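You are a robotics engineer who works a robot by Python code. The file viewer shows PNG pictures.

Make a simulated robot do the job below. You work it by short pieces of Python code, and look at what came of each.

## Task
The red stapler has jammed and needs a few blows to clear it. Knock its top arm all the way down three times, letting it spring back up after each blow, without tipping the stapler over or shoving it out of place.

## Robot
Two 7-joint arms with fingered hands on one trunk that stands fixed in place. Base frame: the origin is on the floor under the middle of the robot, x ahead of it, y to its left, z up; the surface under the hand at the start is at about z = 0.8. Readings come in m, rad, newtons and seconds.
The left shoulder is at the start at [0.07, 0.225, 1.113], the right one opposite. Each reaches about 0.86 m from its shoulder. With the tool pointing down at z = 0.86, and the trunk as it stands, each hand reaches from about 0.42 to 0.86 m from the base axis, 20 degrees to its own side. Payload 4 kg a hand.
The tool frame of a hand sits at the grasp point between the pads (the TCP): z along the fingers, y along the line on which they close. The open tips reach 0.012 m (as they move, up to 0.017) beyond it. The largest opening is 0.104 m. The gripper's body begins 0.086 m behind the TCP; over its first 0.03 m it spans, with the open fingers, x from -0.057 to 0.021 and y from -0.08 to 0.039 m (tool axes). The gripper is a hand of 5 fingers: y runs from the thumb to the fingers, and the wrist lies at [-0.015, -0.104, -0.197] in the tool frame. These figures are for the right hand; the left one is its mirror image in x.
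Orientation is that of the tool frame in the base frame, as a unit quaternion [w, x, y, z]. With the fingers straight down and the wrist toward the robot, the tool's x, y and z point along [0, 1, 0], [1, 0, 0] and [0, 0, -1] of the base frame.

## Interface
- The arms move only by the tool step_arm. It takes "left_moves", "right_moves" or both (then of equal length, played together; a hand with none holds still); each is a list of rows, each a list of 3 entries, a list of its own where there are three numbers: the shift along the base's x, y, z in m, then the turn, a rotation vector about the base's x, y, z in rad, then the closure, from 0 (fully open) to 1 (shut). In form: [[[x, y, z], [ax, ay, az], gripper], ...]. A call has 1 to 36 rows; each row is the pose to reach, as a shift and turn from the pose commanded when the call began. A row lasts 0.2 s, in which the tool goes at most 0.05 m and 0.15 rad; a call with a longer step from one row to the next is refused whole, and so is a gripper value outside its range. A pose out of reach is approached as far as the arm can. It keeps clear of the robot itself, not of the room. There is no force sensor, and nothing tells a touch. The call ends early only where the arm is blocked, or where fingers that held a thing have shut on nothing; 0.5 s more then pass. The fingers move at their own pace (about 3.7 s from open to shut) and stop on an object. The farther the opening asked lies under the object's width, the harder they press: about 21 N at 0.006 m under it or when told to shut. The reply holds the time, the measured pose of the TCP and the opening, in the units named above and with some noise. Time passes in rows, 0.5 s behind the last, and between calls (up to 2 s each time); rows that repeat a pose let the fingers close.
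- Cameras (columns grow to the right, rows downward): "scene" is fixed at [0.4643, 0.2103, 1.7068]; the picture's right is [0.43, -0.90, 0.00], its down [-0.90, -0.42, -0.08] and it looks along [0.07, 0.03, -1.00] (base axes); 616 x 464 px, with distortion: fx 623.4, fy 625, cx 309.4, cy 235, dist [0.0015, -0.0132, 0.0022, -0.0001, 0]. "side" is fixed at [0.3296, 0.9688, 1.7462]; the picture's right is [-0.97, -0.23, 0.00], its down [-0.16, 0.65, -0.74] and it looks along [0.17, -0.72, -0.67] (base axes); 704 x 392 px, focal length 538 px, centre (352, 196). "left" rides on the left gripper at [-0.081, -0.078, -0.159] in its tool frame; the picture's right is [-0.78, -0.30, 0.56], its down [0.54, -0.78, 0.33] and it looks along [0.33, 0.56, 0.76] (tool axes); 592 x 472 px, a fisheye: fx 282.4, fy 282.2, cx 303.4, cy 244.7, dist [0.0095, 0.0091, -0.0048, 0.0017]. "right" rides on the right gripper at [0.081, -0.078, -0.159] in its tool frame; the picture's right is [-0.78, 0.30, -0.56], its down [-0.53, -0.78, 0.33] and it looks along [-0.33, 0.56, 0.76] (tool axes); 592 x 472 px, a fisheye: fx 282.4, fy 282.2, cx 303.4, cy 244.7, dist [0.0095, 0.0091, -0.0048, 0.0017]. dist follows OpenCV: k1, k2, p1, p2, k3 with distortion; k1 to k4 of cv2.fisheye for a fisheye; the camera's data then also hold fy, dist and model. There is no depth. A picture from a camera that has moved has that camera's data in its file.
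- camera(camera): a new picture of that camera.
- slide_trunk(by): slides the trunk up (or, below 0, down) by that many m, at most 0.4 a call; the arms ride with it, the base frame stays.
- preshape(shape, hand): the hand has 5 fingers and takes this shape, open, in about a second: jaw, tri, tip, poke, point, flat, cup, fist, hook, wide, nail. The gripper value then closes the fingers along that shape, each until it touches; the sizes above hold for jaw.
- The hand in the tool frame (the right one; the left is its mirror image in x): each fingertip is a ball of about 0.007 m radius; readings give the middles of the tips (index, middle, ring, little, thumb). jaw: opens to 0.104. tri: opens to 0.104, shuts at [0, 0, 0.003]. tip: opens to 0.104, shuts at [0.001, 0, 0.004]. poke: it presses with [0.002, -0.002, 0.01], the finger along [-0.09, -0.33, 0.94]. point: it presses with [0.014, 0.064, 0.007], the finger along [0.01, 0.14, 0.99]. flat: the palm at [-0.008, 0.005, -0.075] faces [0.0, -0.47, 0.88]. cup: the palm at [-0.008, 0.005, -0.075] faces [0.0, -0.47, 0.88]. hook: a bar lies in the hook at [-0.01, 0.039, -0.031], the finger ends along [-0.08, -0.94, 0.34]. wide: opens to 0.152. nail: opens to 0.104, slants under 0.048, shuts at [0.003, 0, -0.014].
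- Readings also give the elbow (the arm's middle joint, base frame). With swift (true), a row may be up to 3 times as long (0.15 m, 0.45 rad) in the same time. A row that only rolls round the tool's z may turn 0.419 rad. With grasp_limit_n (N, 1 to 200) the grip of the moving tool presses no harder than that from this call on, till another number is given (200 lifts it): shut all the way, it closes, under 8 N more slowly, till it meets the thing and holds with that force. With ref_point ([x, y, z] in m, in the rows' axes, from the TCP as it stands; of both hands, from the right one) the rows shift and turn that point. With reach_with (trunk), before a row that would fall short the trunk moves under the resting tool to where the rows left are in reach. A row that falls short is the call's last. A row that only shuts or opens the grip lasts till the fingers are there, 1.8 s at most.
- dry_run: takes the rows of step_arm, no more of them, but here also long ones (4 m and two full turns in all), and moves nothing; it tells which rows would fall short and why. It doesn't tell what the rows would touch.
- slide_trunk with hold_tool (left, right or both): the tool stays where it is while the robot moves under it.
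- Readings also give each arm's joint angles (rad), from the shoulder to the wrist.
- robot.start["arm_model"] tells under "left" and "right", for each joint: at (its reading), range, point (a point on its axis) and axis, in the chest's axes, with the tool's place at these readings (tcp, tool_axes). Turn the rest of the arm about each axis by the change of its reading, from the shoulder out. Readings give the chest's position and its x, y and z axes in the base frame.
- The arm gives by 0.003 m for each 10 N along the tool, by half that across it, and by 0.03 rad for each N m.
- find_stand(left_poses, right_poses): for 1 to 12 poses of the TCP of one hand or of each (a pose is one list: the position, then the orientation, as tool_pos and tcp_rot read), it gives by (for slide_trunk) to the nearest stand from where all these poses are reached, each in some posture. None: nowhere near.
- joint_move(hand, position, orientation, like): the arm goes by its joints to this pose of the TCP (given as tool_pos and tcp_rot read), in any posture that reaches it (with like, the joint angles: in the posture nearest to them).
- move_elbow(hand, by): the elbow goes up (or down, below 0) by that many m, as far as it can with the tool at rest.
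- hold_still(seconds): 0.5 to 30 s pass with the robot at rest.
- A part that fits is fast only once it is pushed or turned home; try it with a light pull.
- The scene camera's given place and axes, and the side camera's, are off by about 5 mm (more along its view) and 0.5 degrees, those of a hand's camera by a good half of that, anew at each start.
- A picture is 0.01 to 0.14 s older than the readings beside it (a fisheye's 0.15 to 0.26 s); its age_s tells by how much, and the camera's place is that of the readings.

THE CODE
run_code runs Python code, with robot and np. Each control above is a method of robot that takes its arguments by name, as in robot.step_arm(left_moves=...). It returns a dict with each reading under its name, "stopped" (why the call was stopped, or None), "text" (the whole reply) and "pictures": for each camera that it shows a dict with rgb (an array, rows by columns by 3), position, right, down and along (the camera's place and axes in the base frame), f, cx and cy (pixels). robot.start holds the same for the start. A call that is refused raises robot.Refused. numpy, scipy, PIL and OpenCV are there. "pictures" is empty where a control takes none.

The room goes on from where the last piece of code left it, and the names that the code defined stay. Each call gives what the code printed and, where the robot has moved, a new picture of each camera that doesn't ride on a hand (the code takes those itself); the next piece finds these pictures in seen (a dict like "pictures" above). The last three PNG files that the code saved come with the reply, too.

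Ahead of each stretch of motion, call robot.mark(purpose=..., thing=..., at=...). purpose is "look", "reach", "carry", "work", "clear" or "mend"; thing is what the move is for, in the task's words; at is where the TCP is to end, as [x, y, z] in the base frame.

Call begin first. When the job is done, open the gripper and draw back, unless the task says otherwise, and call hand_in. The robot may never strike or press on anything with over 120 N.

Request:
begin()

```text
The code runs in /workdir/runs/start0.
time: 0.0
left_tool_pos: [0.3854, 0.4446, 1.0464]
left_tcp_rot: [-0.001, 0.707, 0.707, 0.0]
left_opening: 0.1036
left_shape: jaw
left_fingertips: [[-0.0055, 0.0581, 0.0022], [0.0112, 0.0586, 0.0039], [0.0281, 0.0593, 0.0], [0.0429, 0.0572, -0.0192], [-0.0002, -0.0588, 0.0017]]
left_joint angles: [0.07, 1.206, 0.721, 2.147, 1.37, -1.827, 0.328]
left_elbow: [0.0942, 0.5397, 1.0103]
right_tool_pos: [0.6099, 0.0336, 1.1131]
right_tcp_rot: [-0.001, 0.707, 0.707, -0.001]
right_opening: 0.1037
right_shape: jaw
right_fingertips: [[0.0057, 0.0578, 0.0031], [-0.0109, 0.0593, 0.0039], [-0.0279, 0.0594, -0.0002], [-0.0428, 0.057, -0.019], [0.0, -0.0587, 0.0019]]
right_joint angles: [1.564, -0.016, -0.866, 1.283, 0.686, -1.904, 0.89]
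right_elbow: [0.4003, -0.2055, 1.1214]
trunk travel left (down, up): [-0.608, 0.332]
chest position: [-0.0008, 0.0001, 1.1131]
chest axes: [[1.0, -0.0002, -0.0002], [0.0002, 1.0, -0.0002], [0.0002, 0.0002, 1.0]]
at 0 s; pictures: scene, side
```

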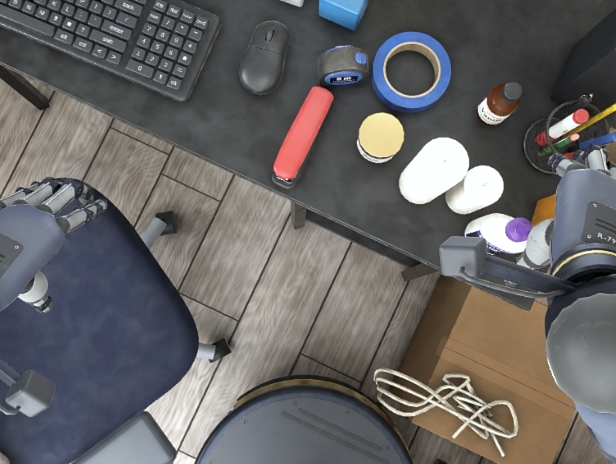

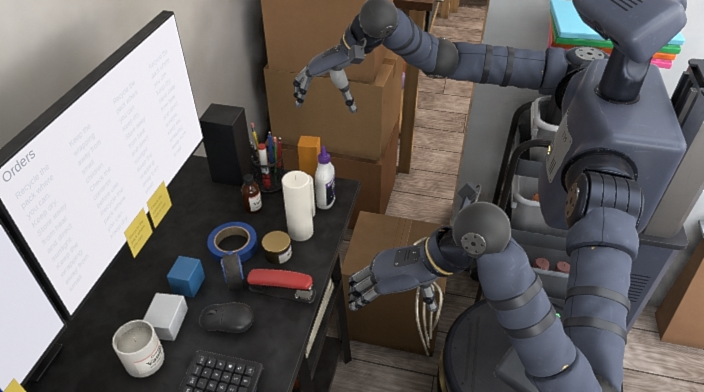

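```python
from PIL import Image
import cv2
print(robot.start.keys())
print(robot.start['arm_model'])
P=robot.start['pictures']
for k,v in P.items():
    print(k,{a:b for a,b in v.items() if a!='rgb'})
def crop(p,box,s,name):
    im=Image.fromarray(p['rgb']).crop(box)
    im=im.resize((im.width*s,im.height*s),Image.BICUBIC); im.save(name)
crop(P['scene'],(230,60,410,210),6,'a.png')
crop(P['side'],(205,220,345,330),8,'b.png')
```

```text
dict_keys(['stopped', 'text', 'time', 'left_tool_pos', 'left_tcp_rot', 'left_opening', 'left_shape', 'left_fingertips', 'left_joint angles', 'left_elbow', 'right_tool_pos', 'right_tcp_rot', 'right_opening', 'right_shape', 'right_fingertips', 'right_joint angles', 'right_elbow', 'trunk travel left (down, up)', 'chest position', 'chest axes', 'pictures', 'arm_model'])
{'left': {'at': [0.06999, 1.20515, 0.72047, 2.1471, 1.37043, -1.82719, 0.32742], 'range': [[-1.15192, 2.96706], [-0.40143, 2.56563], [-2.56563, 2.56563], [0.03491, 2.51327], [-2.86234, 2.86234], [-2.00713, 2.00713], [-3.00197, 3.00197]], 'point': [[0.0698, 0.1548, 0.0001], [0.0698, 0.2248, 0.0001], [0.0723, 0.3172, -0.0352], [0.0922, 0.5377, -0.1041], [0.1577, 0.525, -0.0281], [0.2797, 0.4594, 0.1308], [0.3128, 0.4594, 0.0869]], 'axis': [[0.0, -1.0, -0.0002], [0.9975, 0.0, 0.0702], [-0.0251, -0.934, 0.3564], [0.7073, -0.2685, -0.6539], [-0.5787, 0.3113, -0.7538], [-0.257, -0.9468, -0.1937], [-0.602, 0.0, 0.7985]], 'slides': [False, False, False, False, False, False, False], 'tcp': [0.3842, 0.4444, -0.0664], 'tool_axes': [[0.0002, 1.0, 0.0001], [1.0, -0.0002, 0.0002], [0.0002, 0.0001, -1.0]]}, 'right': {'at': [1.56294, -0.01588, -0.86551, 1.28264, 0.68591, -1.90468, 0.89047], 'range': [[-1.15192, 2.96706], [-0.40143, 2.56563], [-2.56563, 2.56563], [0.03491, 2.51327], [-2.86234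, 2.86234], [-2.00713, 2.00713], [-3.00197, 3.00197]], 'point': [[0.0698, -0.1552, 0.0], [0.0698, -0.2252, 0.0], [0.1688, -0.2237, -0.0007], [0.3996, -0.2048, 0.0105], [0.4463, -0.136, 0.0681], [0.5048, 0.0188, 0.1987], [0.5379, 0.0188, 0.1548]], 'axis': [[0.0, -1.0, -0.0002], [-0.0076, 0.0002, -1.0], [0.9998, 0.0159, -0.0076], [0.0161, -0.6484, 0.7611], [0.2773, 0.7343, 0.6196], [0.621, -0.6291, 0.4676], [0.6018, 0.0003, -0.7987]], 'slides': [False, False, False, False, False, False, False], 'tcp': [0.6092, 0.0339, 0.0015], 'tool_axes': [[-0.0002, 1.0, 0.0003], [1.0, 0.0002, -0.0001], [-0.0001, 0.0003, -1.0]]}}
scene {'position': array([0.4643, 0.2103, 1.7068]), 'right': array([ 0.4258, -0.9048,  0.    ]), 'down': array([-0.9022, -0.4246, -0.0762]), 'along': array([ 0.069 ,  0.0325, -0.9971]), 'f': 623.4, 'cx': 309.4, 'cy': 235.0, 'fy': 625.0, 'dist': array([ 0.0015, -0.0132,  0.0022, -0.0001,  0.    ]), 'model': 'radial', 'age_s': 0.111}
right {'position': array([0.5312, 0.1139, 1.2728]), 'right': array([ 0.2979, -0.7749,  0.5574]), 'down': array([-0.7767, -0.5362, -0.3306]), 'along': array([ 0.5551, -0.3345, -0.7616]), 'f': 282.4, 'cx': 303.4, 'cy': 244.7, 'fy': 282.2, 'dist': array([ 0.0095,  0.0091, -0.0048,  0.0017]), 'model': 'fisheye', 'age_s': 0.18}
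left {'position': array([0.3071, 0.3658, 1.2062]), 'right': array([-0.2964, -0.7762, -0.5566]), 'down': array([-0.7769,  0.5349, -0.3323]), 'along': array([ 0.5556,  0.3338, -0.7614]), 'f': 282.4, 'cx': 303.4, 'cy': 244.7, 'fy': 282.2, 'dist': array([ 0.0095,  0.0091, -0.0048,  0.0017]), 'model': 'fisheye', 'age_s': 0.181}
side {'position': array([0.3296, 0.9688, 1.7462]), 'right': array([-0.9723, -0.2336,  0.    ]), 'down': array([-0.1573,  0.6549, -0.7392]), 'along': array([ 0.1726, -0.7187, -0.6735]), 'f': 538.5, 'cx': 352.0, 'cy': 196.0, 'age_s': 0.13}
at 0 s; pictures: a.png, b.png
```

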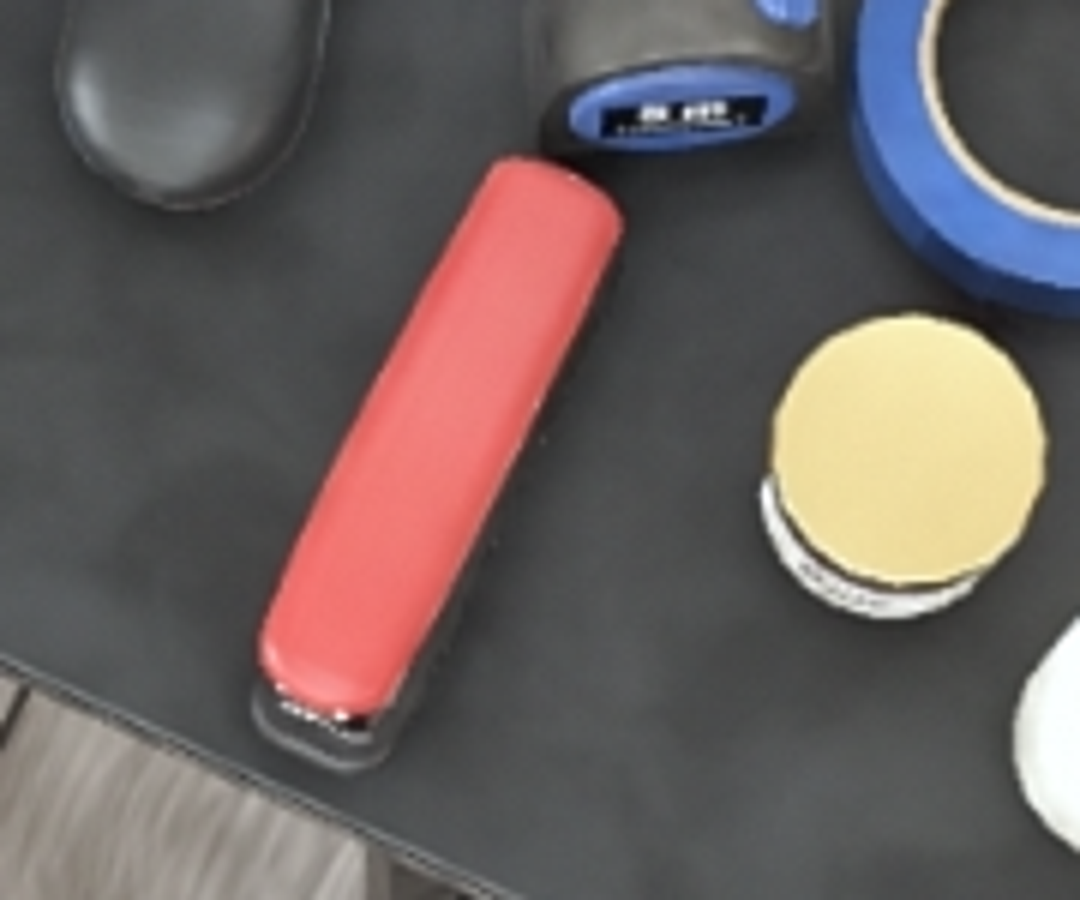

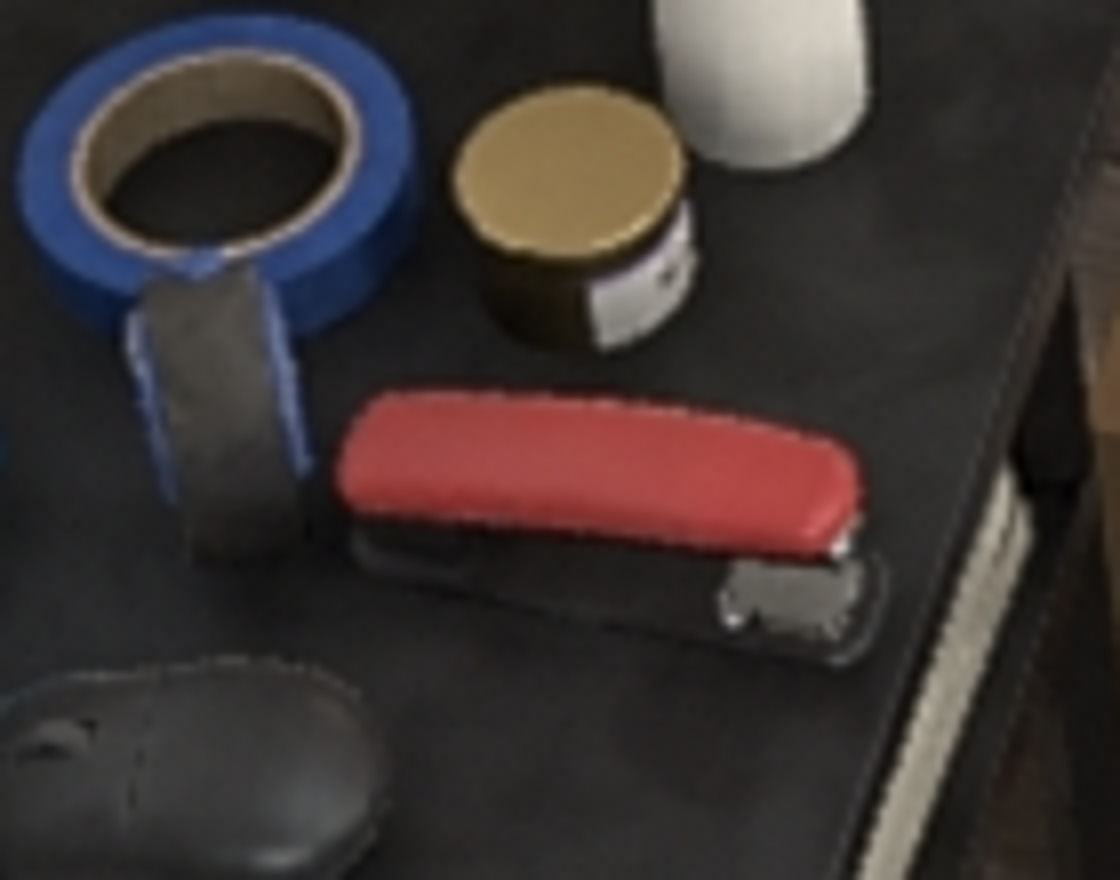

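```python
for k in ['left','right']:
    im=Image.fromarray(P[k]['rgb']); im.resize((im.width*2,im.height*2),Image.BICUBIC).save(k+'.png')
def ray(p,u,v):
    K=np.array([[p['f'],0,p['cx']],[0,p.get('fy',p['f']),p['cy']],[0,0,1.]])
    pt=np.array([[[u,v]]],float)
    if p.get('model')=='fisheye':
        n=cv2.fisheye.undistortPoints(pt,K,np.array(p['dist'],float))[0,0]
    elif 'dist' in p:
        n=cv2.undistortPoints(pt,K,np.array(p['dist'],float))[0,0]
    else: n=np.array([(u-p['cx'])/p['f'],(v-p['cy'])/p['f']])
    d=n[0]*np.array(p['right'])+n[1]*np.array(p['down'])+np.array(p['along'])
    return np.array(p['position']),d/np.linalg.norm(d)
def proj(p,X):
    X=np.atleast_2d(X)-np.array(p['position'])
    c=np.stack([X@np.array(p['right']),X@np.array(p['down']),X@np.array(p['along'])],1)
    K=np.array([[p['f'],0,p['cx']],[0,p.get('fy',p['f']),p['cy']],[0,0,1.]])
    if p.get('model')=='fisheye':
        return cv2.fisheye.projectPoints(c[None],np.zeros(3),np.zeros(3),K,np.array(p['dist'],float))[0][0]
    return cv2.projectPoints(c,np.zeros(3),np.zeros(3),K,np.array(p.get('dist',np.zeros(5)),float))[0][:,0]
def tri(*rs):
    A=np.zeros((3,3));b=np.zeros(3)
    for o,d in rs:
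        M=np.eye(3)-np.outer(d,d);A+=M;b+=M@o
    X=np.linalg.solve(A,b)
    return X,[np.linalg.norm(np.cross(X-o,d)) for o,d in rs]
def onz(p,u,v,z):
    o,d=ray(p,u,v);return o+d*(z-o[2])/d[2]
sc=lambda x,y:(230+(x+.5)/6-.5,60+(y+.5)/6-.5)
sd=lambda x,y:(205+(x+.5)/8-.5,220+(y+.5)/8-.5)
np.set_printoptions(precision=4,suppress=True)
for n,a,b in [('lid',(908,450),(568,172)),('base nose',(305,755),(876,612)),('red nose',(322,690),(838,490)),('red rear',(568,178),(355,440)),('metal',(318,718),(848,535))]:
    print(n,tri(ray(P['scene'],*sc(*a)),ray(P['side'],*sd(*b))))
for z in [0.78,0.79,0.8,0.81]:
    print(z,onz(P['scene'],*sc(0,660),z),onz(P['scene'],*sc(510,895),z),onz(P['side'],*sd(1060,170),z),onz(P['side'],*sd(820,800),z))
```

```text
lid (array([0.6897, 0.2075, 0.8587]), [np.float64(0.001059443943702668), np.float64(0.001059443943702702)])
base nose (array([0.5717, 0.3069, 0.8217]), [np.float64(0.000514427309364547), np.float64(0.0005144273093645467)])
red nose (array([0.5807, 0.3047, 0.8675]), [np.float64(0.0009386571953075814), np.float64(0.000938657195307319)])
red rear (array([0.7159, 0.3062, 0.8513]), [np.float64(0.0016127556548998978), np.float64(0.001612755654899849)])
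metal (array([0.5779, 0.3049, 0.8498]), [np.float64(5.941872447313876e-05), np.float64(5.941872447332703e-05)])
0.78 [0.5664 0.391  0.78  ] [0.5673 0.2502 0.78  ] [0.5747 0.1042 0.78  ] [0.579  0.3397 0.78  ]
0.79 [0.5653 0.3891 0.79  ] [0.5662 0.2498 0.79  ] [0.5722 0.1132 0.79  ] [0.5764 0.3462 0.79  ]
0.8 [0.5642 0.3871 0.8   ] [0.5651 0.2494 0.8   ] [0.5697 0.1221 0.8   ] [0.5739 0.3527 0.8   ]
0.81 [0.5631 0.3852 0.81  ] [0.564  0.2489 0.81  ] [0.5671 0.131  0.81  ] [0.5713 0.3593 0.81  ]
at 0 s; pictures: left.png, right.png
```

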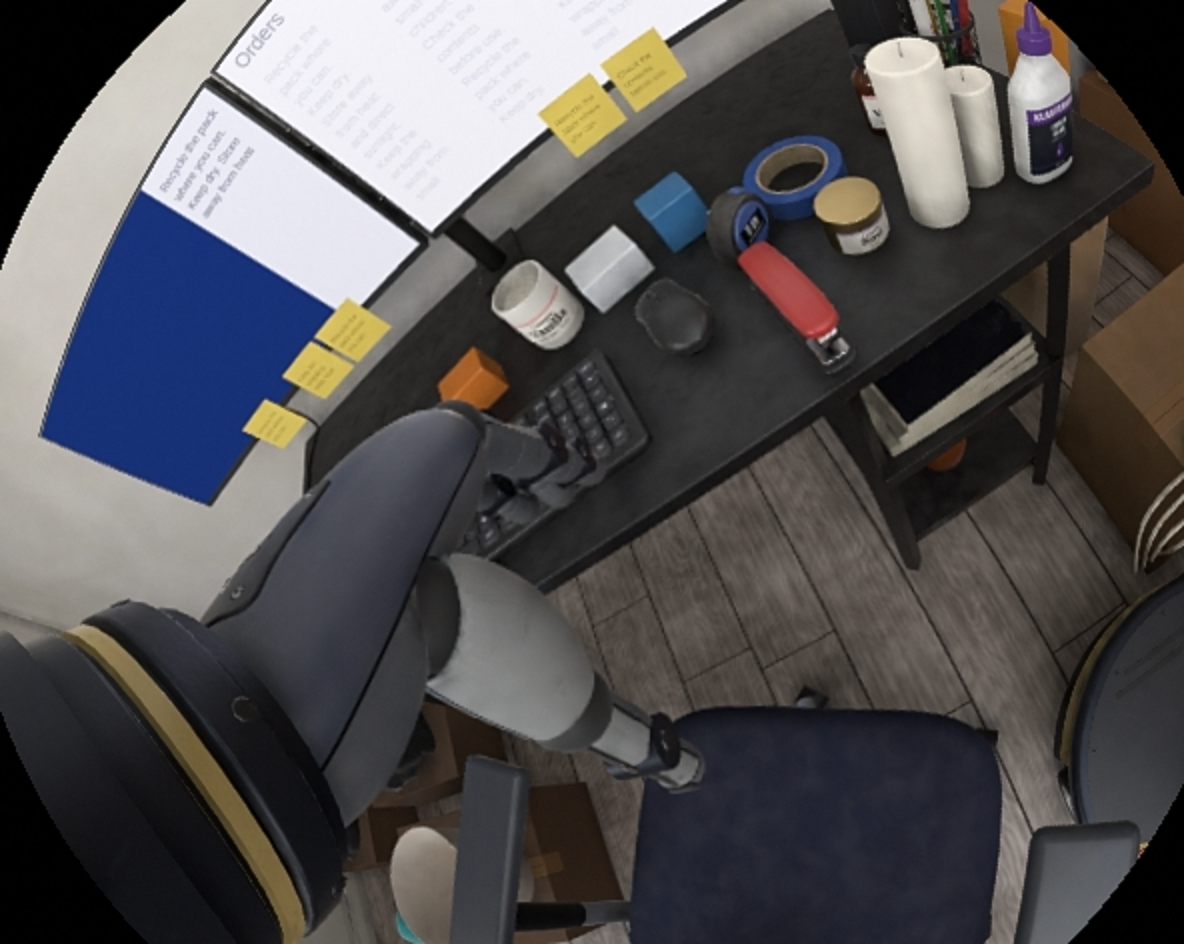

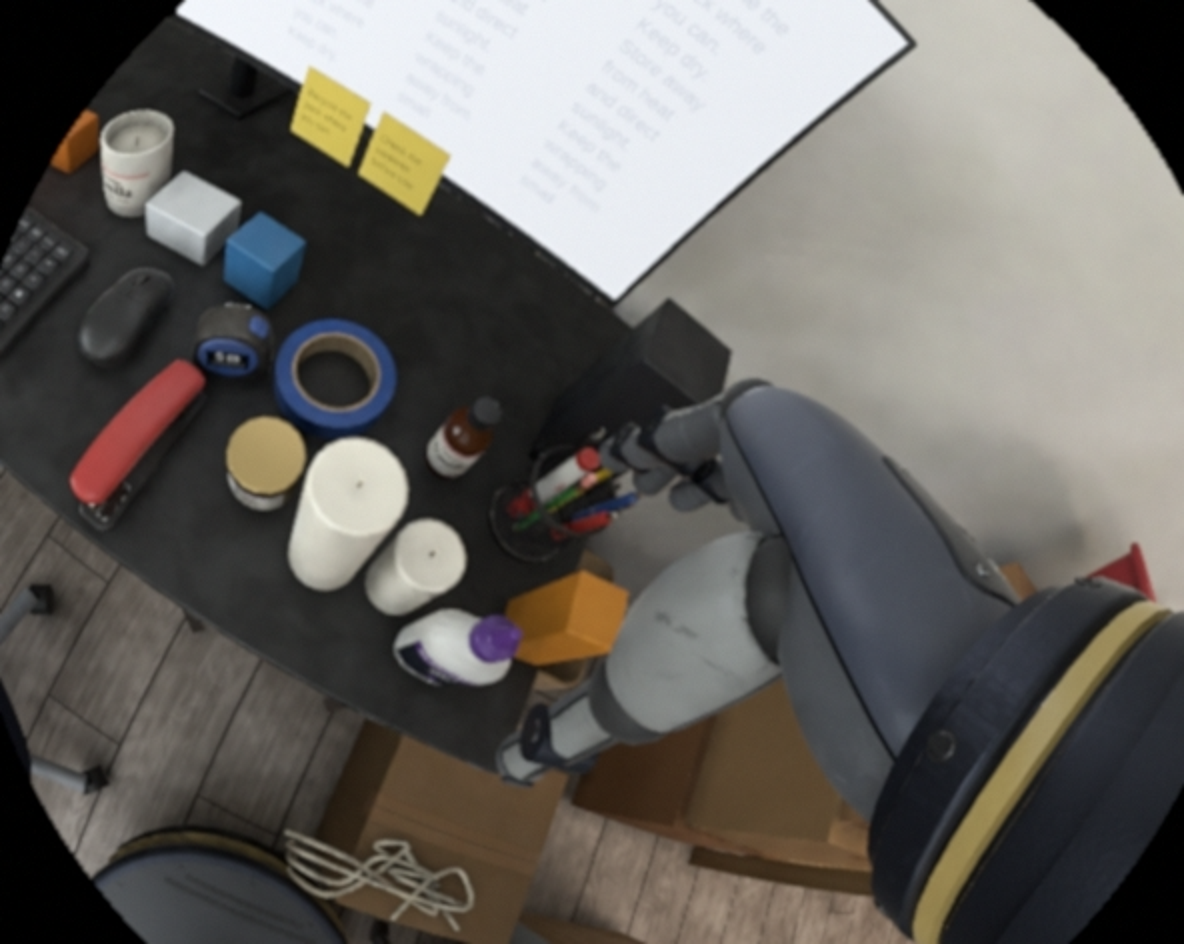

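```python
def avg(cam,n=6):
    ps=[robot.camera(camera=cam)['pictures'][cam] for i in range(n)]
    p=dict(ps[-1]); p['rgb']=np.mean([q['rgb'].astype(float) for q in ps],0).round().astype(np.uint8)
    for k in ['position','right','down','along']:
        p[k]=np.mean([q[k] for q in ps],0)
    return p
r=robot.camera(camera='left'); print(r['text'])
def crop(p,box,s,name,g=1.0):
    a=(255*(p['rgb']/255.)**g).astype(np.uint8)
    im=Image.fromarray(a).crop(box)
    im=im.resize((im.width*s,im.height*s),Image.BICUBIC); im.save(name); return im
crop(r['pictures']['left'],(355,105,455,205),10,'a.png',0.6)
crop(P['right'],(20,170,120,275),10,'b.png',0.6)
crop(P['side'],(235,250,335,320),12,'c.png',0.6)
```

```text
taken
at 0 s; pictures: a.png, b.png, c.png
```

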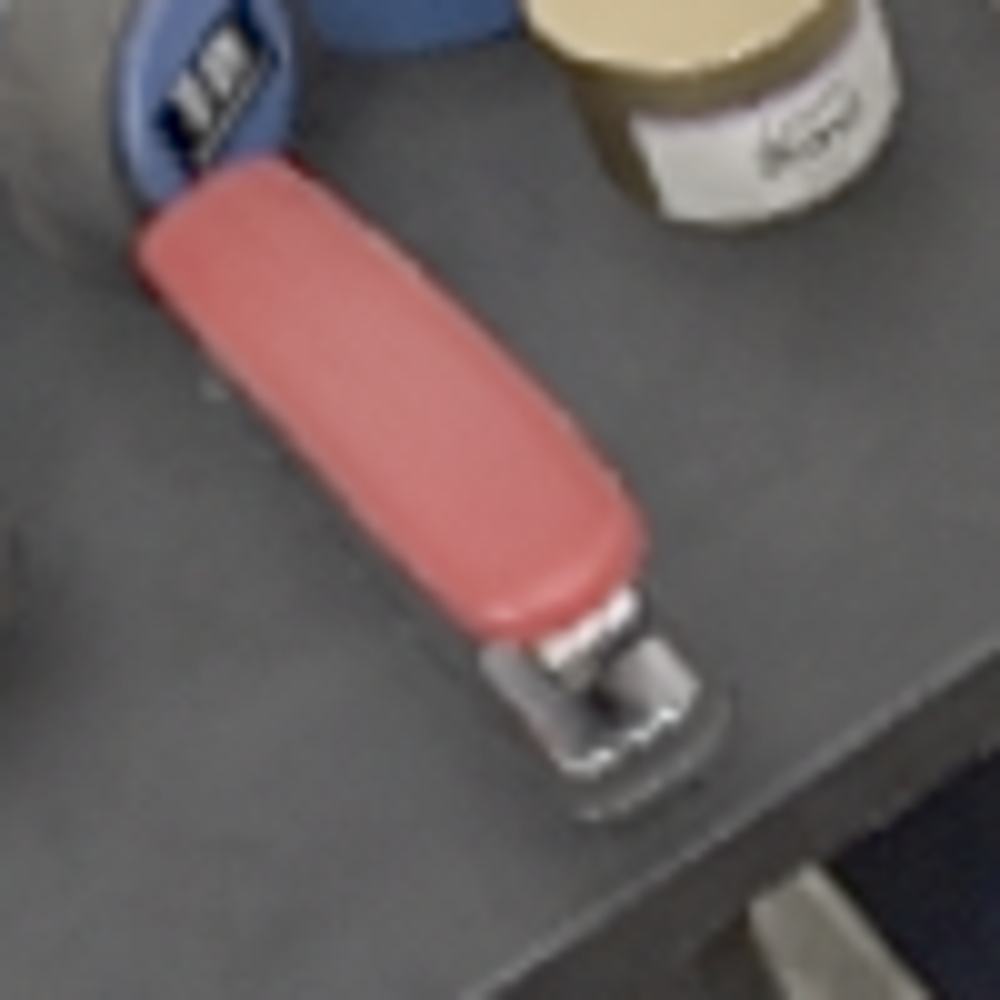

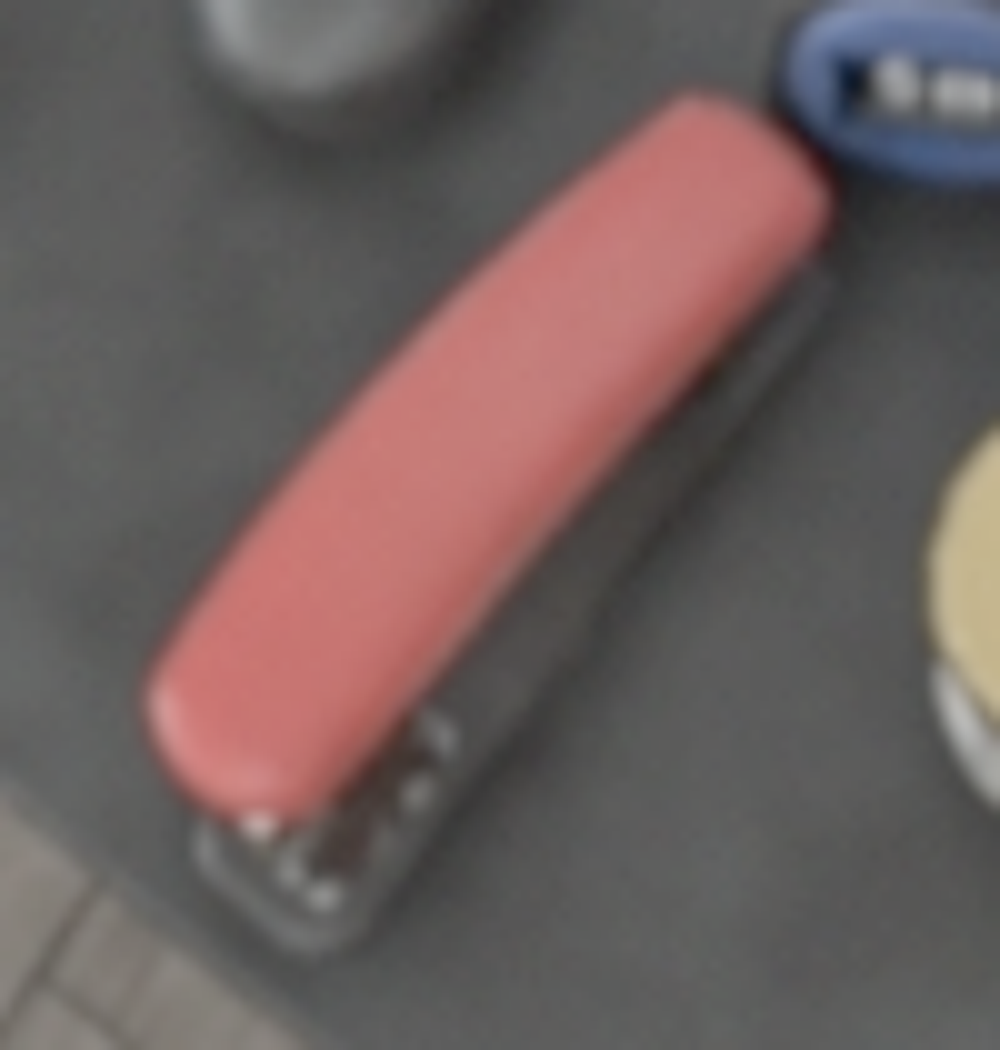

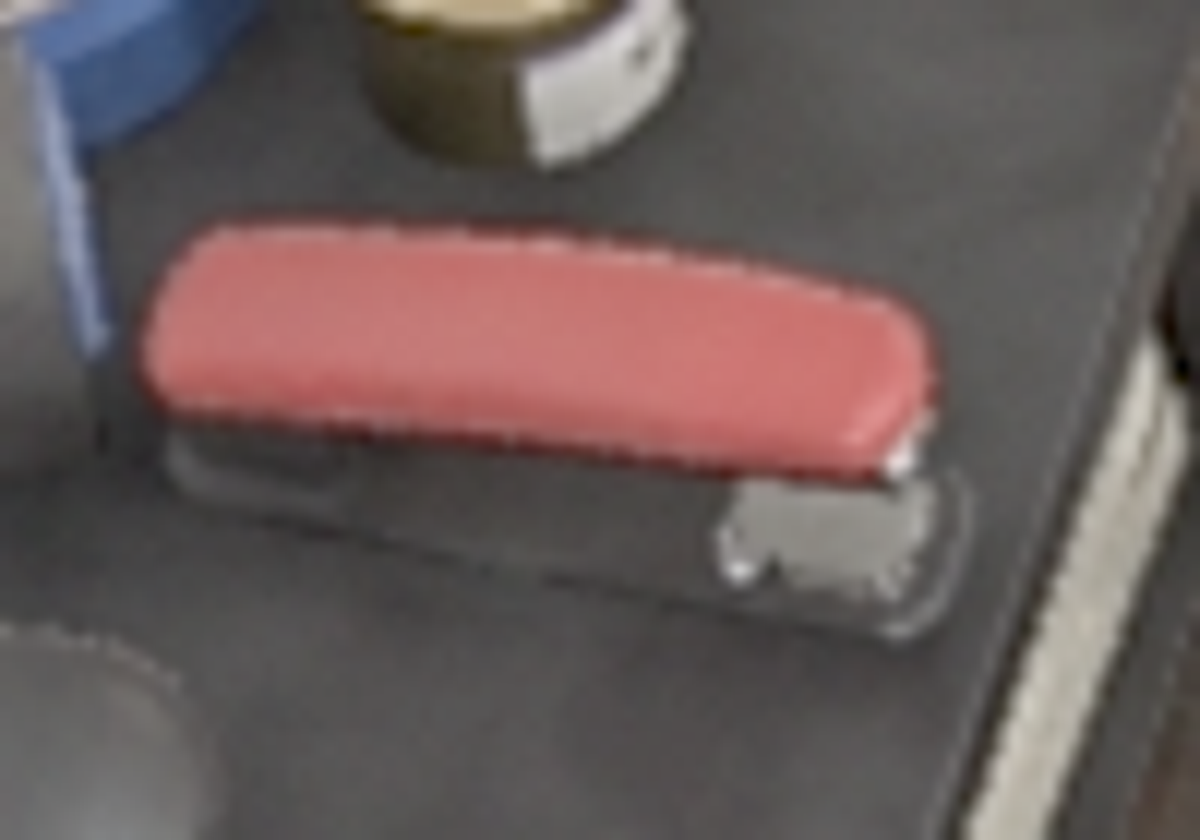

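```python
A={k:avg(k,5) for k in ['scene','side','left','right']}
for k in A: print(k,A[k]['position'],A[k]['along'])
crop(A['scene'],(220,0,560,270),4,'a.png',0.7)
crop(A['side'],(100,130,370,390),5,'b.png',0.7)
crop(A['left'],(240,0,590,210),4,'c.png',0.7)
```

```text
scene [0.4643 0.2103 1.7068] [ 0.069   0.0325 -0.9971]
side [0.3296 0.9688 1.7462] [ 0.1726 -0.7187 -0.6735]
left [0.3071 0.3658 1.2062] [ 0.5556  0.3338 -0.7614]
right [0.5312 0.1139 1.2728] [ 0.5551 -0.3345 -0.7616]
at 0 s; pictures: a.png, b.png, c.png
```

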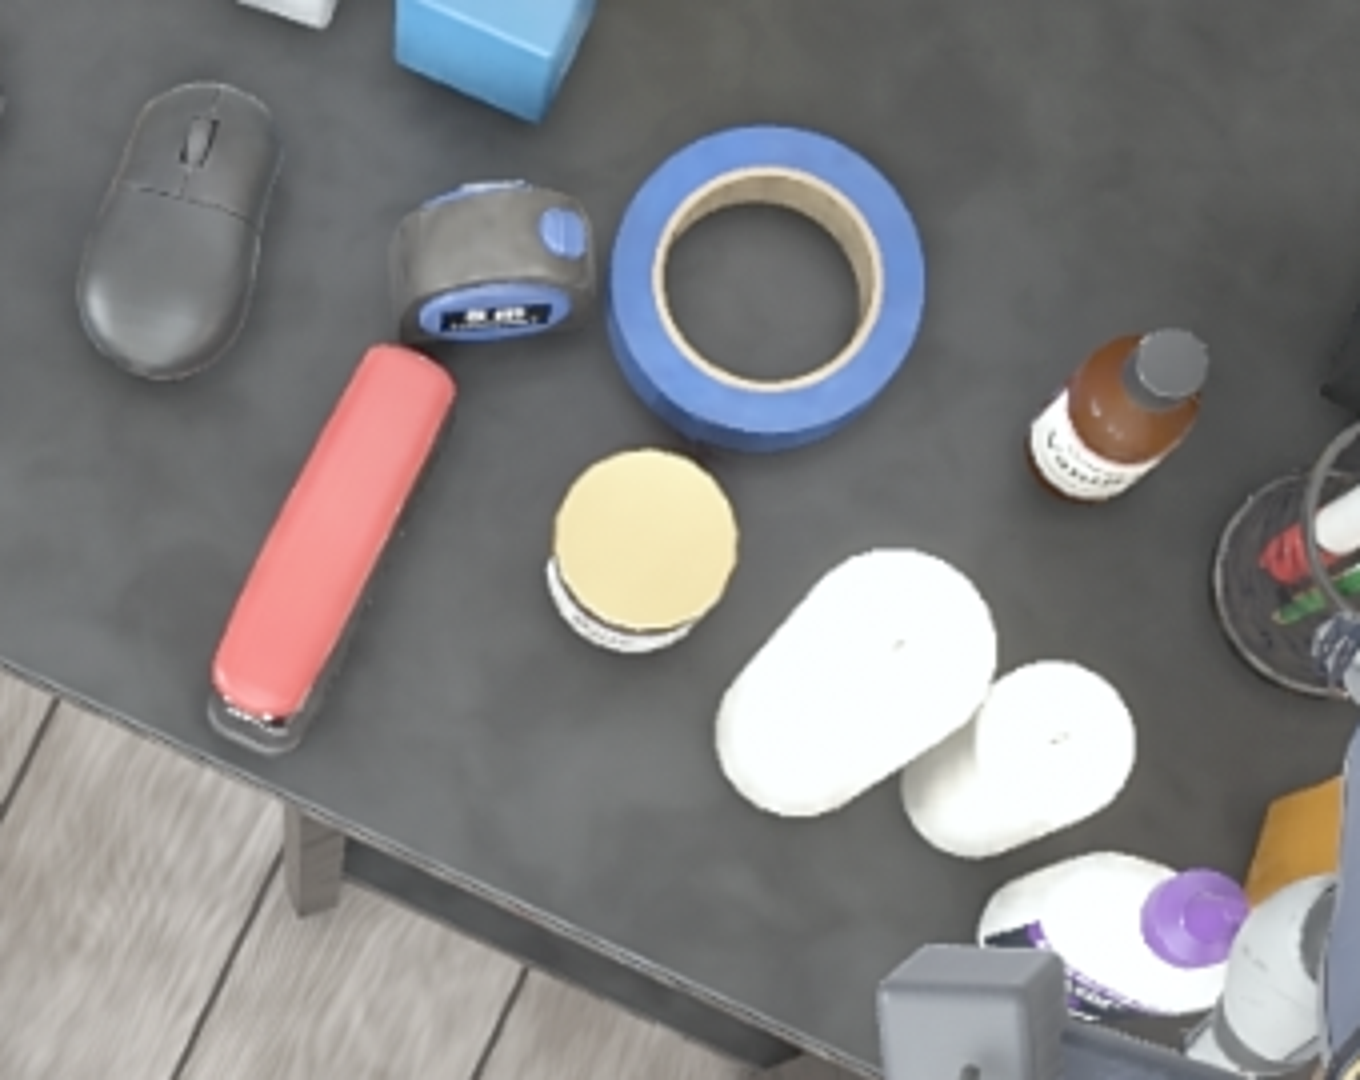

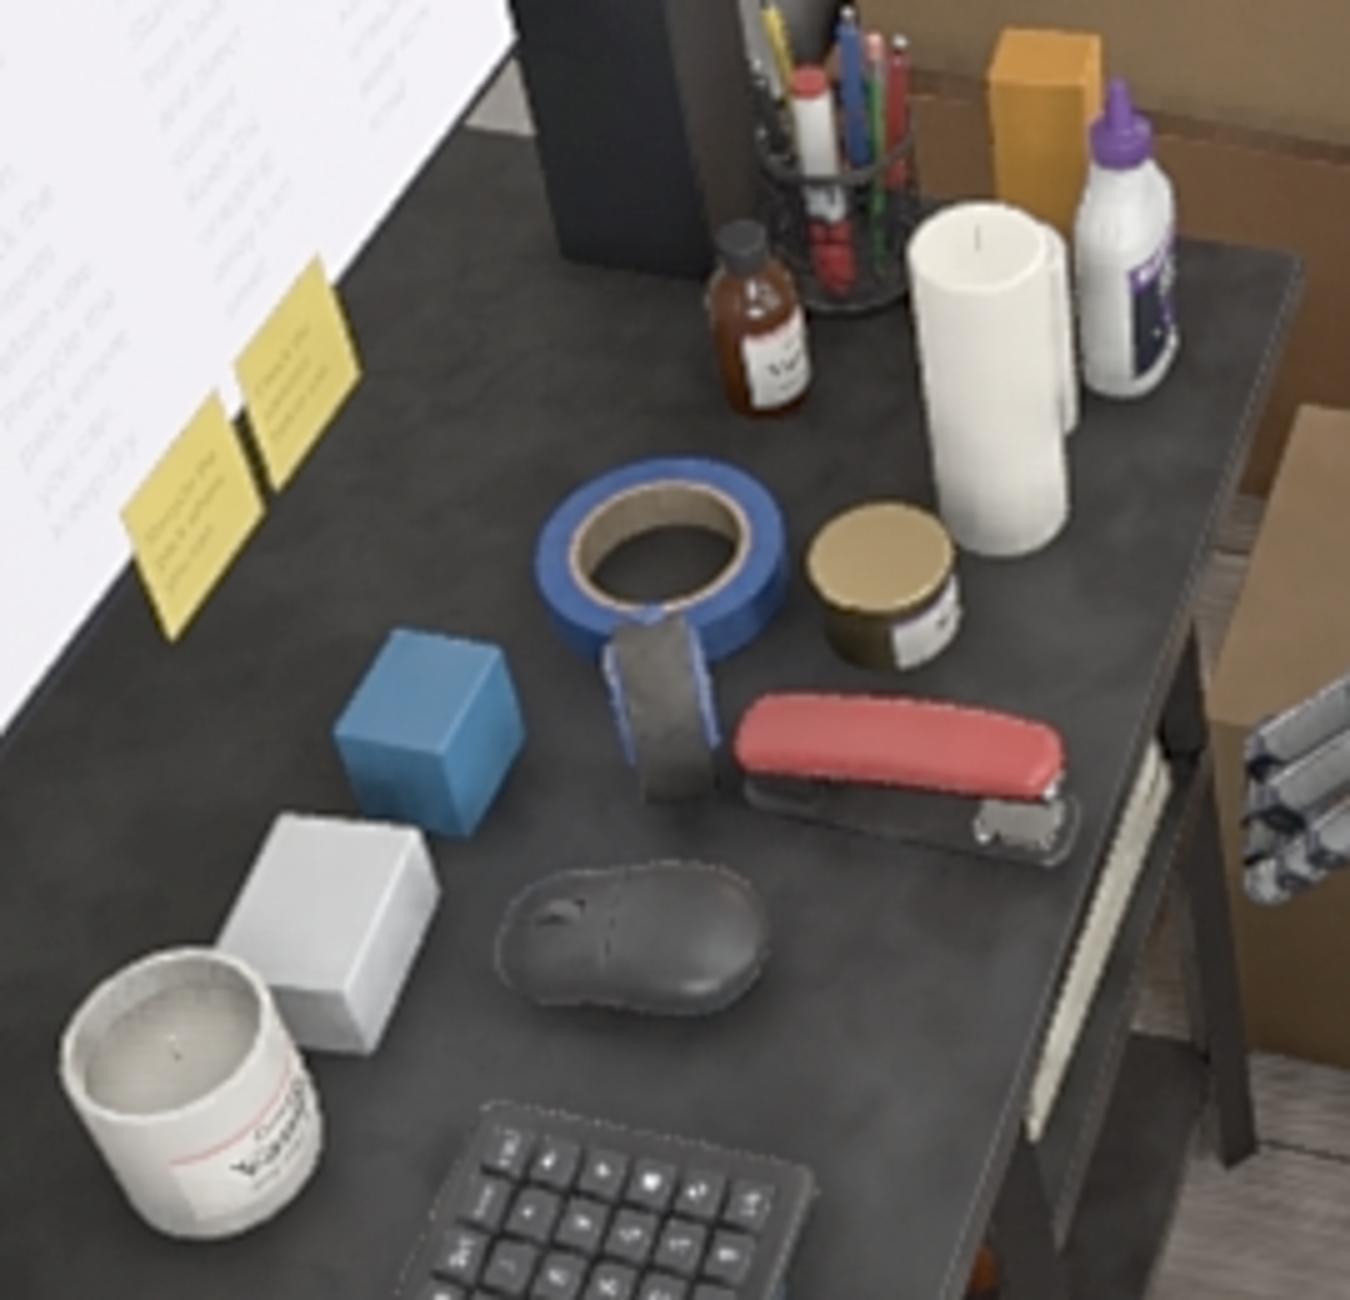

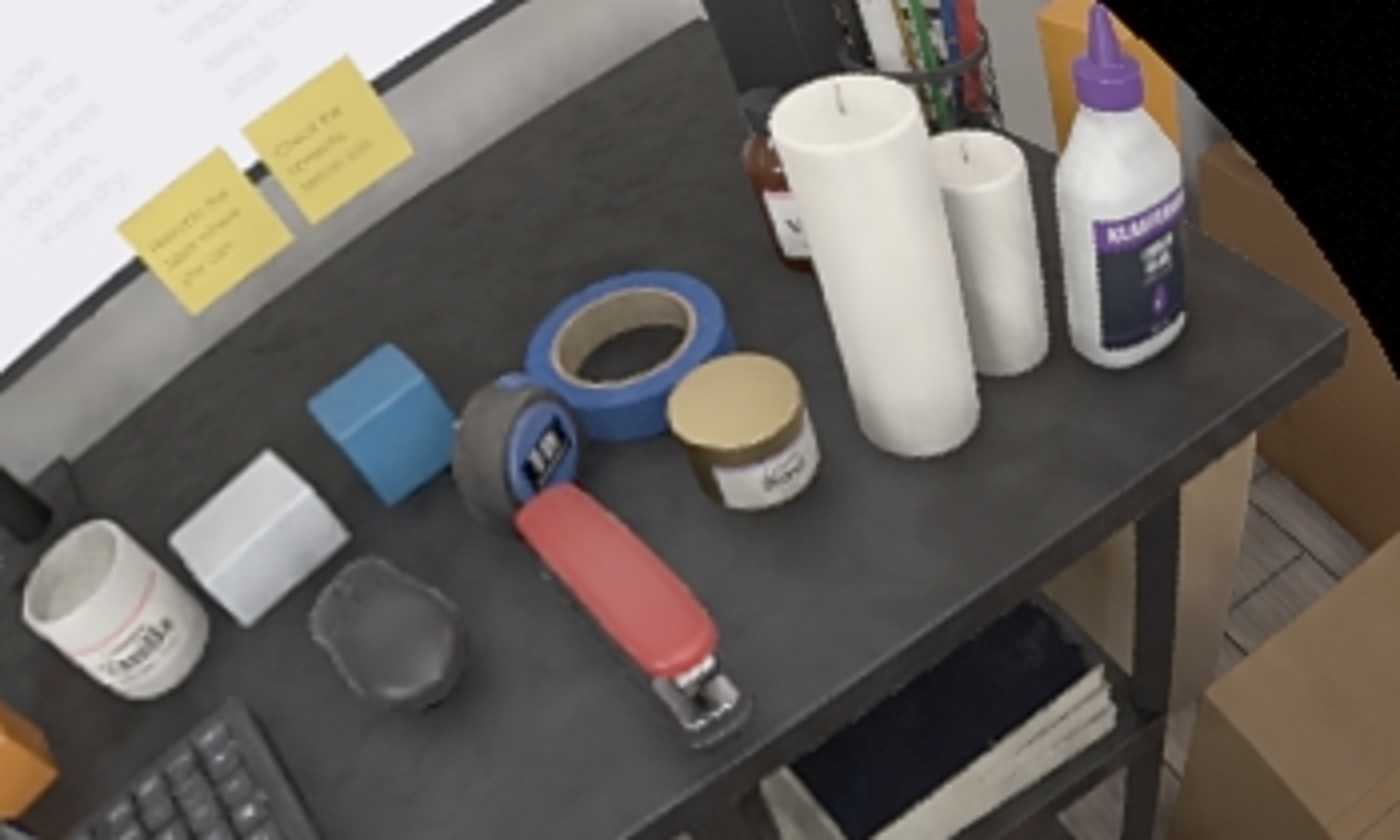

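```python
crop(A['right'],(0,20,300,400),4,'d.png',0.7)
```

```text
at 0 s; pictures: d.png
```

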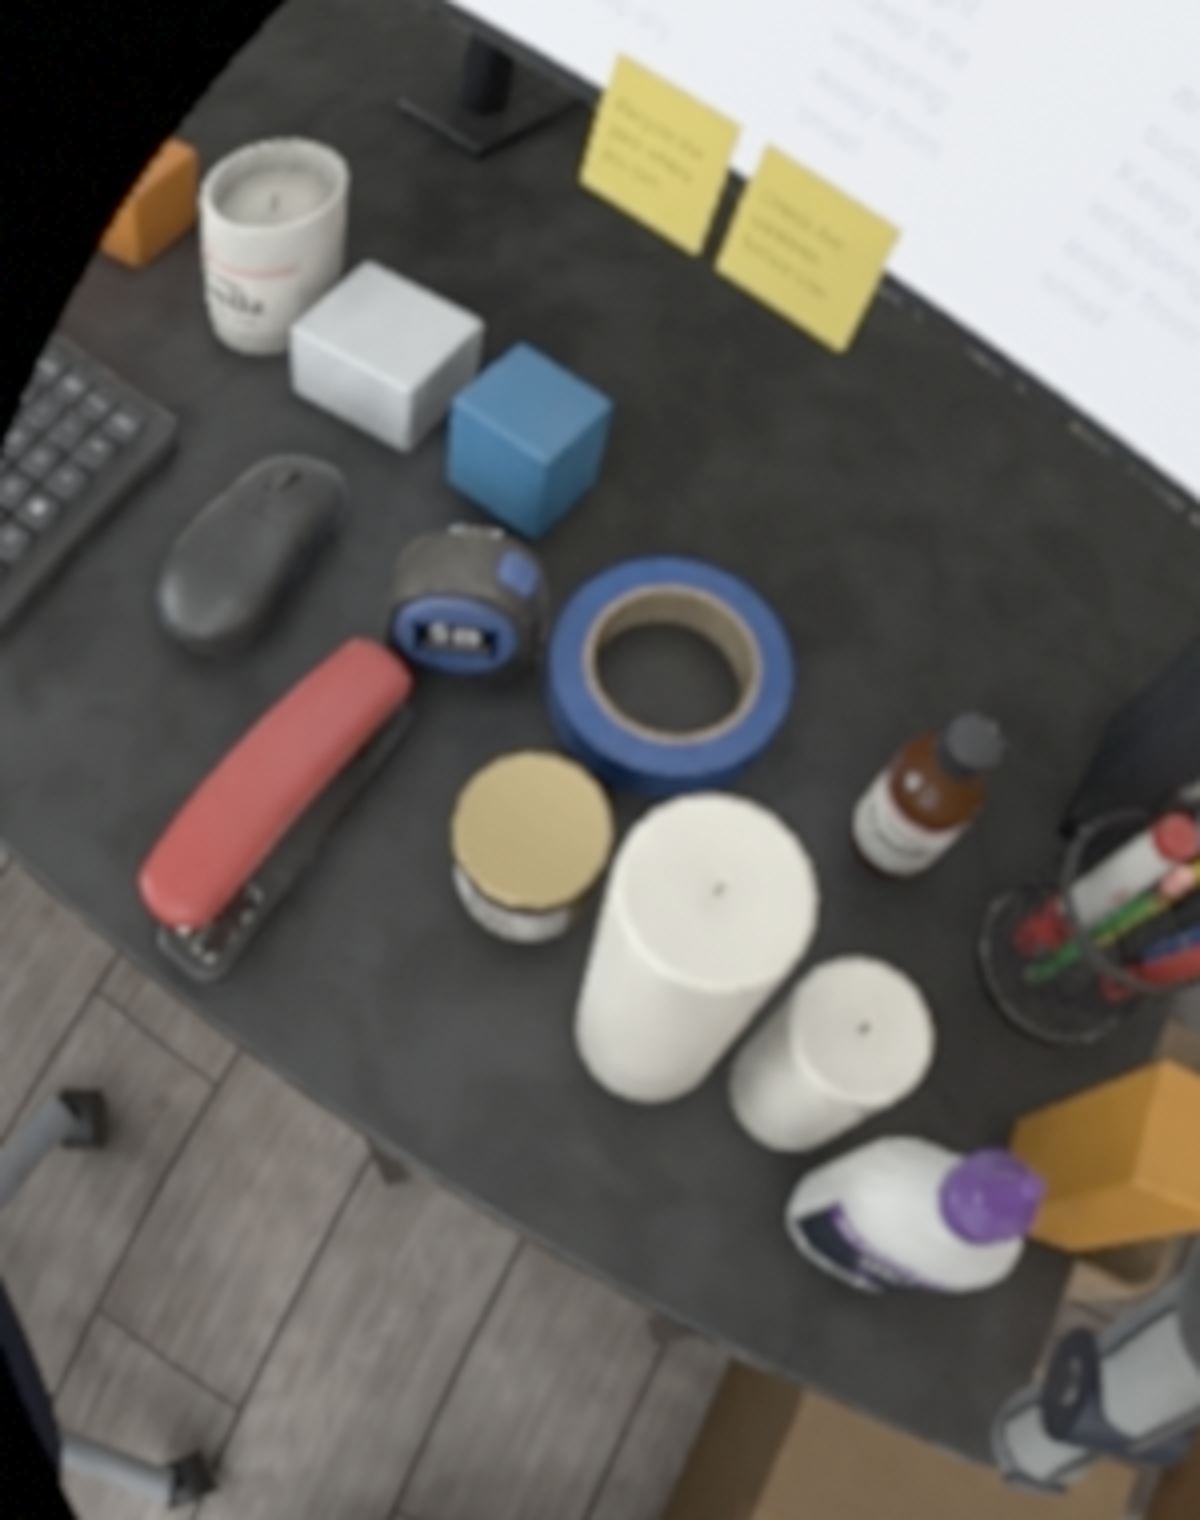

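```python
from scipy.optimize import least_squares
from scipy.spatial.transform import Rotation as Rot
cr={'scene':(220,0,4),'side':(100,130,5),'left':(240,0,4),'right':(0,20,4)}
def px(c,x,y):
    a,b,s=cr[c]; return np.array([a+(x+.5)/s-.5,b+(y+.5)/s-.5])
L={
'lid':dict(scene=(645,538),side=(881,557),left=(735,401),right=(532,829)),
'tape':dict(scene=(767,279),side=(660,547),left=(624,338),right=(672,663)),
'wick1':dict(scene=(893,650),side=(978,251),left=(842,114),right=(714,896)),
'wick2':dict(scene=(1052,742),left=(966,163),right=(860,1032)),
'cap':dict(scene=(1173,362),side=(741,236),right=(973,741)),
'glue':dict(side=(1119,80),left=(1100,5),right=(1038,1190)),
'bluebotR':dict(scene=(537,123),side=(525,736),right=(537,537)),
'bluebotL':dict(scene=(396,62),side=(468,836),left=(390,506),right=(448,484)),
'bluetopR':dict(scene=(552,58),side=(499,648),left=(424,377),right=(543,459)),
'bluetopL':dict(side=(441,750),left=(339,437),right=(453,403)),
'bluebackL':dict(side=(334,734),left=(307,405),right=(524,343)),
'bluebackR':dict(side=(396,631),left=(390,343),right=(612,401)),
'whitebotR':dict(scene=(326,28),side=(441,890),left=(350,537),right=(406,451)),
'whitebotL':dict(side=(370,1053),left=(246,627),right=(293,386)),
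'n1a':dict(side=(122,515),left=(117,229),right=(620,53)),
'n1b':dict(side=(217,391),left=(220,146),right=(740,127)),
'n1c':dict(side=(265,510),left=(294,239),right=(698,255)),
'n1d':dict(side=(172,642),left=(194,316),right=(580,182)),
'n2a':dict(side=(234,367),left=(242,130),right=(769,146)),
'n2b':dict(side=(319,254),left=(347,54),right=(902,233)),
'n2c':dict(side=(361,373),left=(413,152),right=(843,353)),
'n2d':dict(side=(278,491),left=(313,225),right=(715,268)),
'corner':dict(side=(1301,257),left=(1346,328)),
'5m':dict(scene=(496,317),left=(546,450),right=(455,636)),
}
cams=['scene','side','left','right']
def adj(p,v):
    q=dict(p); R=Rot.from_rotvec(v[3:6])
    q['position']=np.array(p['position'])+v[:3]
    for k in ['right','down','along']: q[k]=R.apply(np.array(p[k]))
    return q
names=list(L)
X0=np.array([tri(*[ray(A[c],*px(c,*L[n][c])) for c in L[n]])[0] for n in names])
def res(z):
    out=[];X=z[24:].reshape(-1,3)
    for i,c in enumerate(cams):
        v=z[6*i:6*i+6];q=adj(A[c],v)
        idx=[j for j,n in enumerate(names) if c in L[n]]
        out+=list(((proj(q,X[idx])-np.array([px(c,*L[names[j]][c]) for j in idx]))/0.4).ravel())
        k=1 if i<2 else .55
        out+=list(v[:3]/(.004*k))+list(v[3:]/(.006*k))
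    return np.array(out)
s=least_squares(res,np.r_[np.zeros(24),X0.ravel()],loss='soft_l1',x_scale=0.001)
print(s.x[:24].reshape(4,6),np.std(s.fun))
for n,x,x0 in zip(names,s.x[24:].reshape(-1,3),X0): print(n,x,x0)
CV={c:s.x[6*i:6*i+6] for i,c in enumerate(cams)}
C={c:adj(A[c],CV[c]) for c in cams}
cov=np.linalg.inv(s.jac.T@s.jac); print(np.sqrt(np.diag(cov))[24:27])
```

```text
[[ 0.0004 -0.0009 -0.0062 -0.0039  0.006   0.0021]
 [-0.0033 -0.0001  0.0015  0.0077  0.0006 -0.0009]
 [-0.0006  0.0003  0.001  -0.0001 -0.0009 -0.0004]
 [ 0.0014  0.     -0.0003 -0.0021 -0.0004 -0.0019]] 0.5948509685534694
lid [0.6887 0.2038 0.8423] [0.689  0.2043 0.8476]
tape [0.7991 0.2039 0.8211] [0.7997 0.2044 0.8256]
wick1 [0.6581 0.1238 0.9653] [0.6594 0.1244 0.9686]
wick2 [0.6688 0.0582 0.9044] [0.6714 0.0586 0.9018]
cap [0.7994 0.0734 0.9032] [0.7984 0.0758 0.913 ]
glue [0.6286 0.0012 0.9734] [0.6286 0.0013 0.977 ]
bluebotR [0.8254 0.3056 0.7984] [0.8254 0.3057 0.8078]
bluebotL [0.8238 0.3628 0.799 ] [0.8245 0.3628 0.8032]
bluetopR [0.8247 0.3052 0.8574] [0.8255 0.3058 0.8615]
bluetopL [0.8237 0.362  0.8576] [0.8219 0.3607 0.8616]
bluebackL [0.8738 0.3636 0.8561] [0.8717 0.3625 0.86  ]
bluebackR [0.8741 0.3055 0.8566] [0.8722 0.3045 0.8604]
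whitebotR [0.8234 0.3919 0.7997] [0.8237 0.392  0.8046]
whitebotL [0.8153 0.471  0.7998] [0.8127 0.4689 0.8049]
n1a [0.9185 0.3792 0.9947] [0.9177 0.3785 0.9969]
n1b [0.9174 0.3089 0.9955] [0.917  0.3082 0.9976]
n1c [0.9175 0.3073 0.9236] [0.9163 0.3068 0.9265]
n1d [0.9179 0.3809 0.9225] [0.9163 0.3798 0.9257]
n2a [0.9188 0.2937 0.9945] [0.9184 0.2931 0.9965]
n2b [0.9181 0.223  0.9954] [0.9183 0.2224 0.9973]
n2c [0.9172 0.2218 0.9241] [0.9164 0.2218 0.9271]
n2d [0.9171 0.2956 0.9236] [0.9159 0.2949 0.9265]
corner [ 0.5607 -0.0954  0.7945] [ 0.5678 -0.1111  0.7865]
5m [0.7397 0.2848 0.8376] [0.7437 0.2872 0.834 ]
[0.0026 0.002  0.0033]
at 0 s; pictures: none, as the robot has not moved
```

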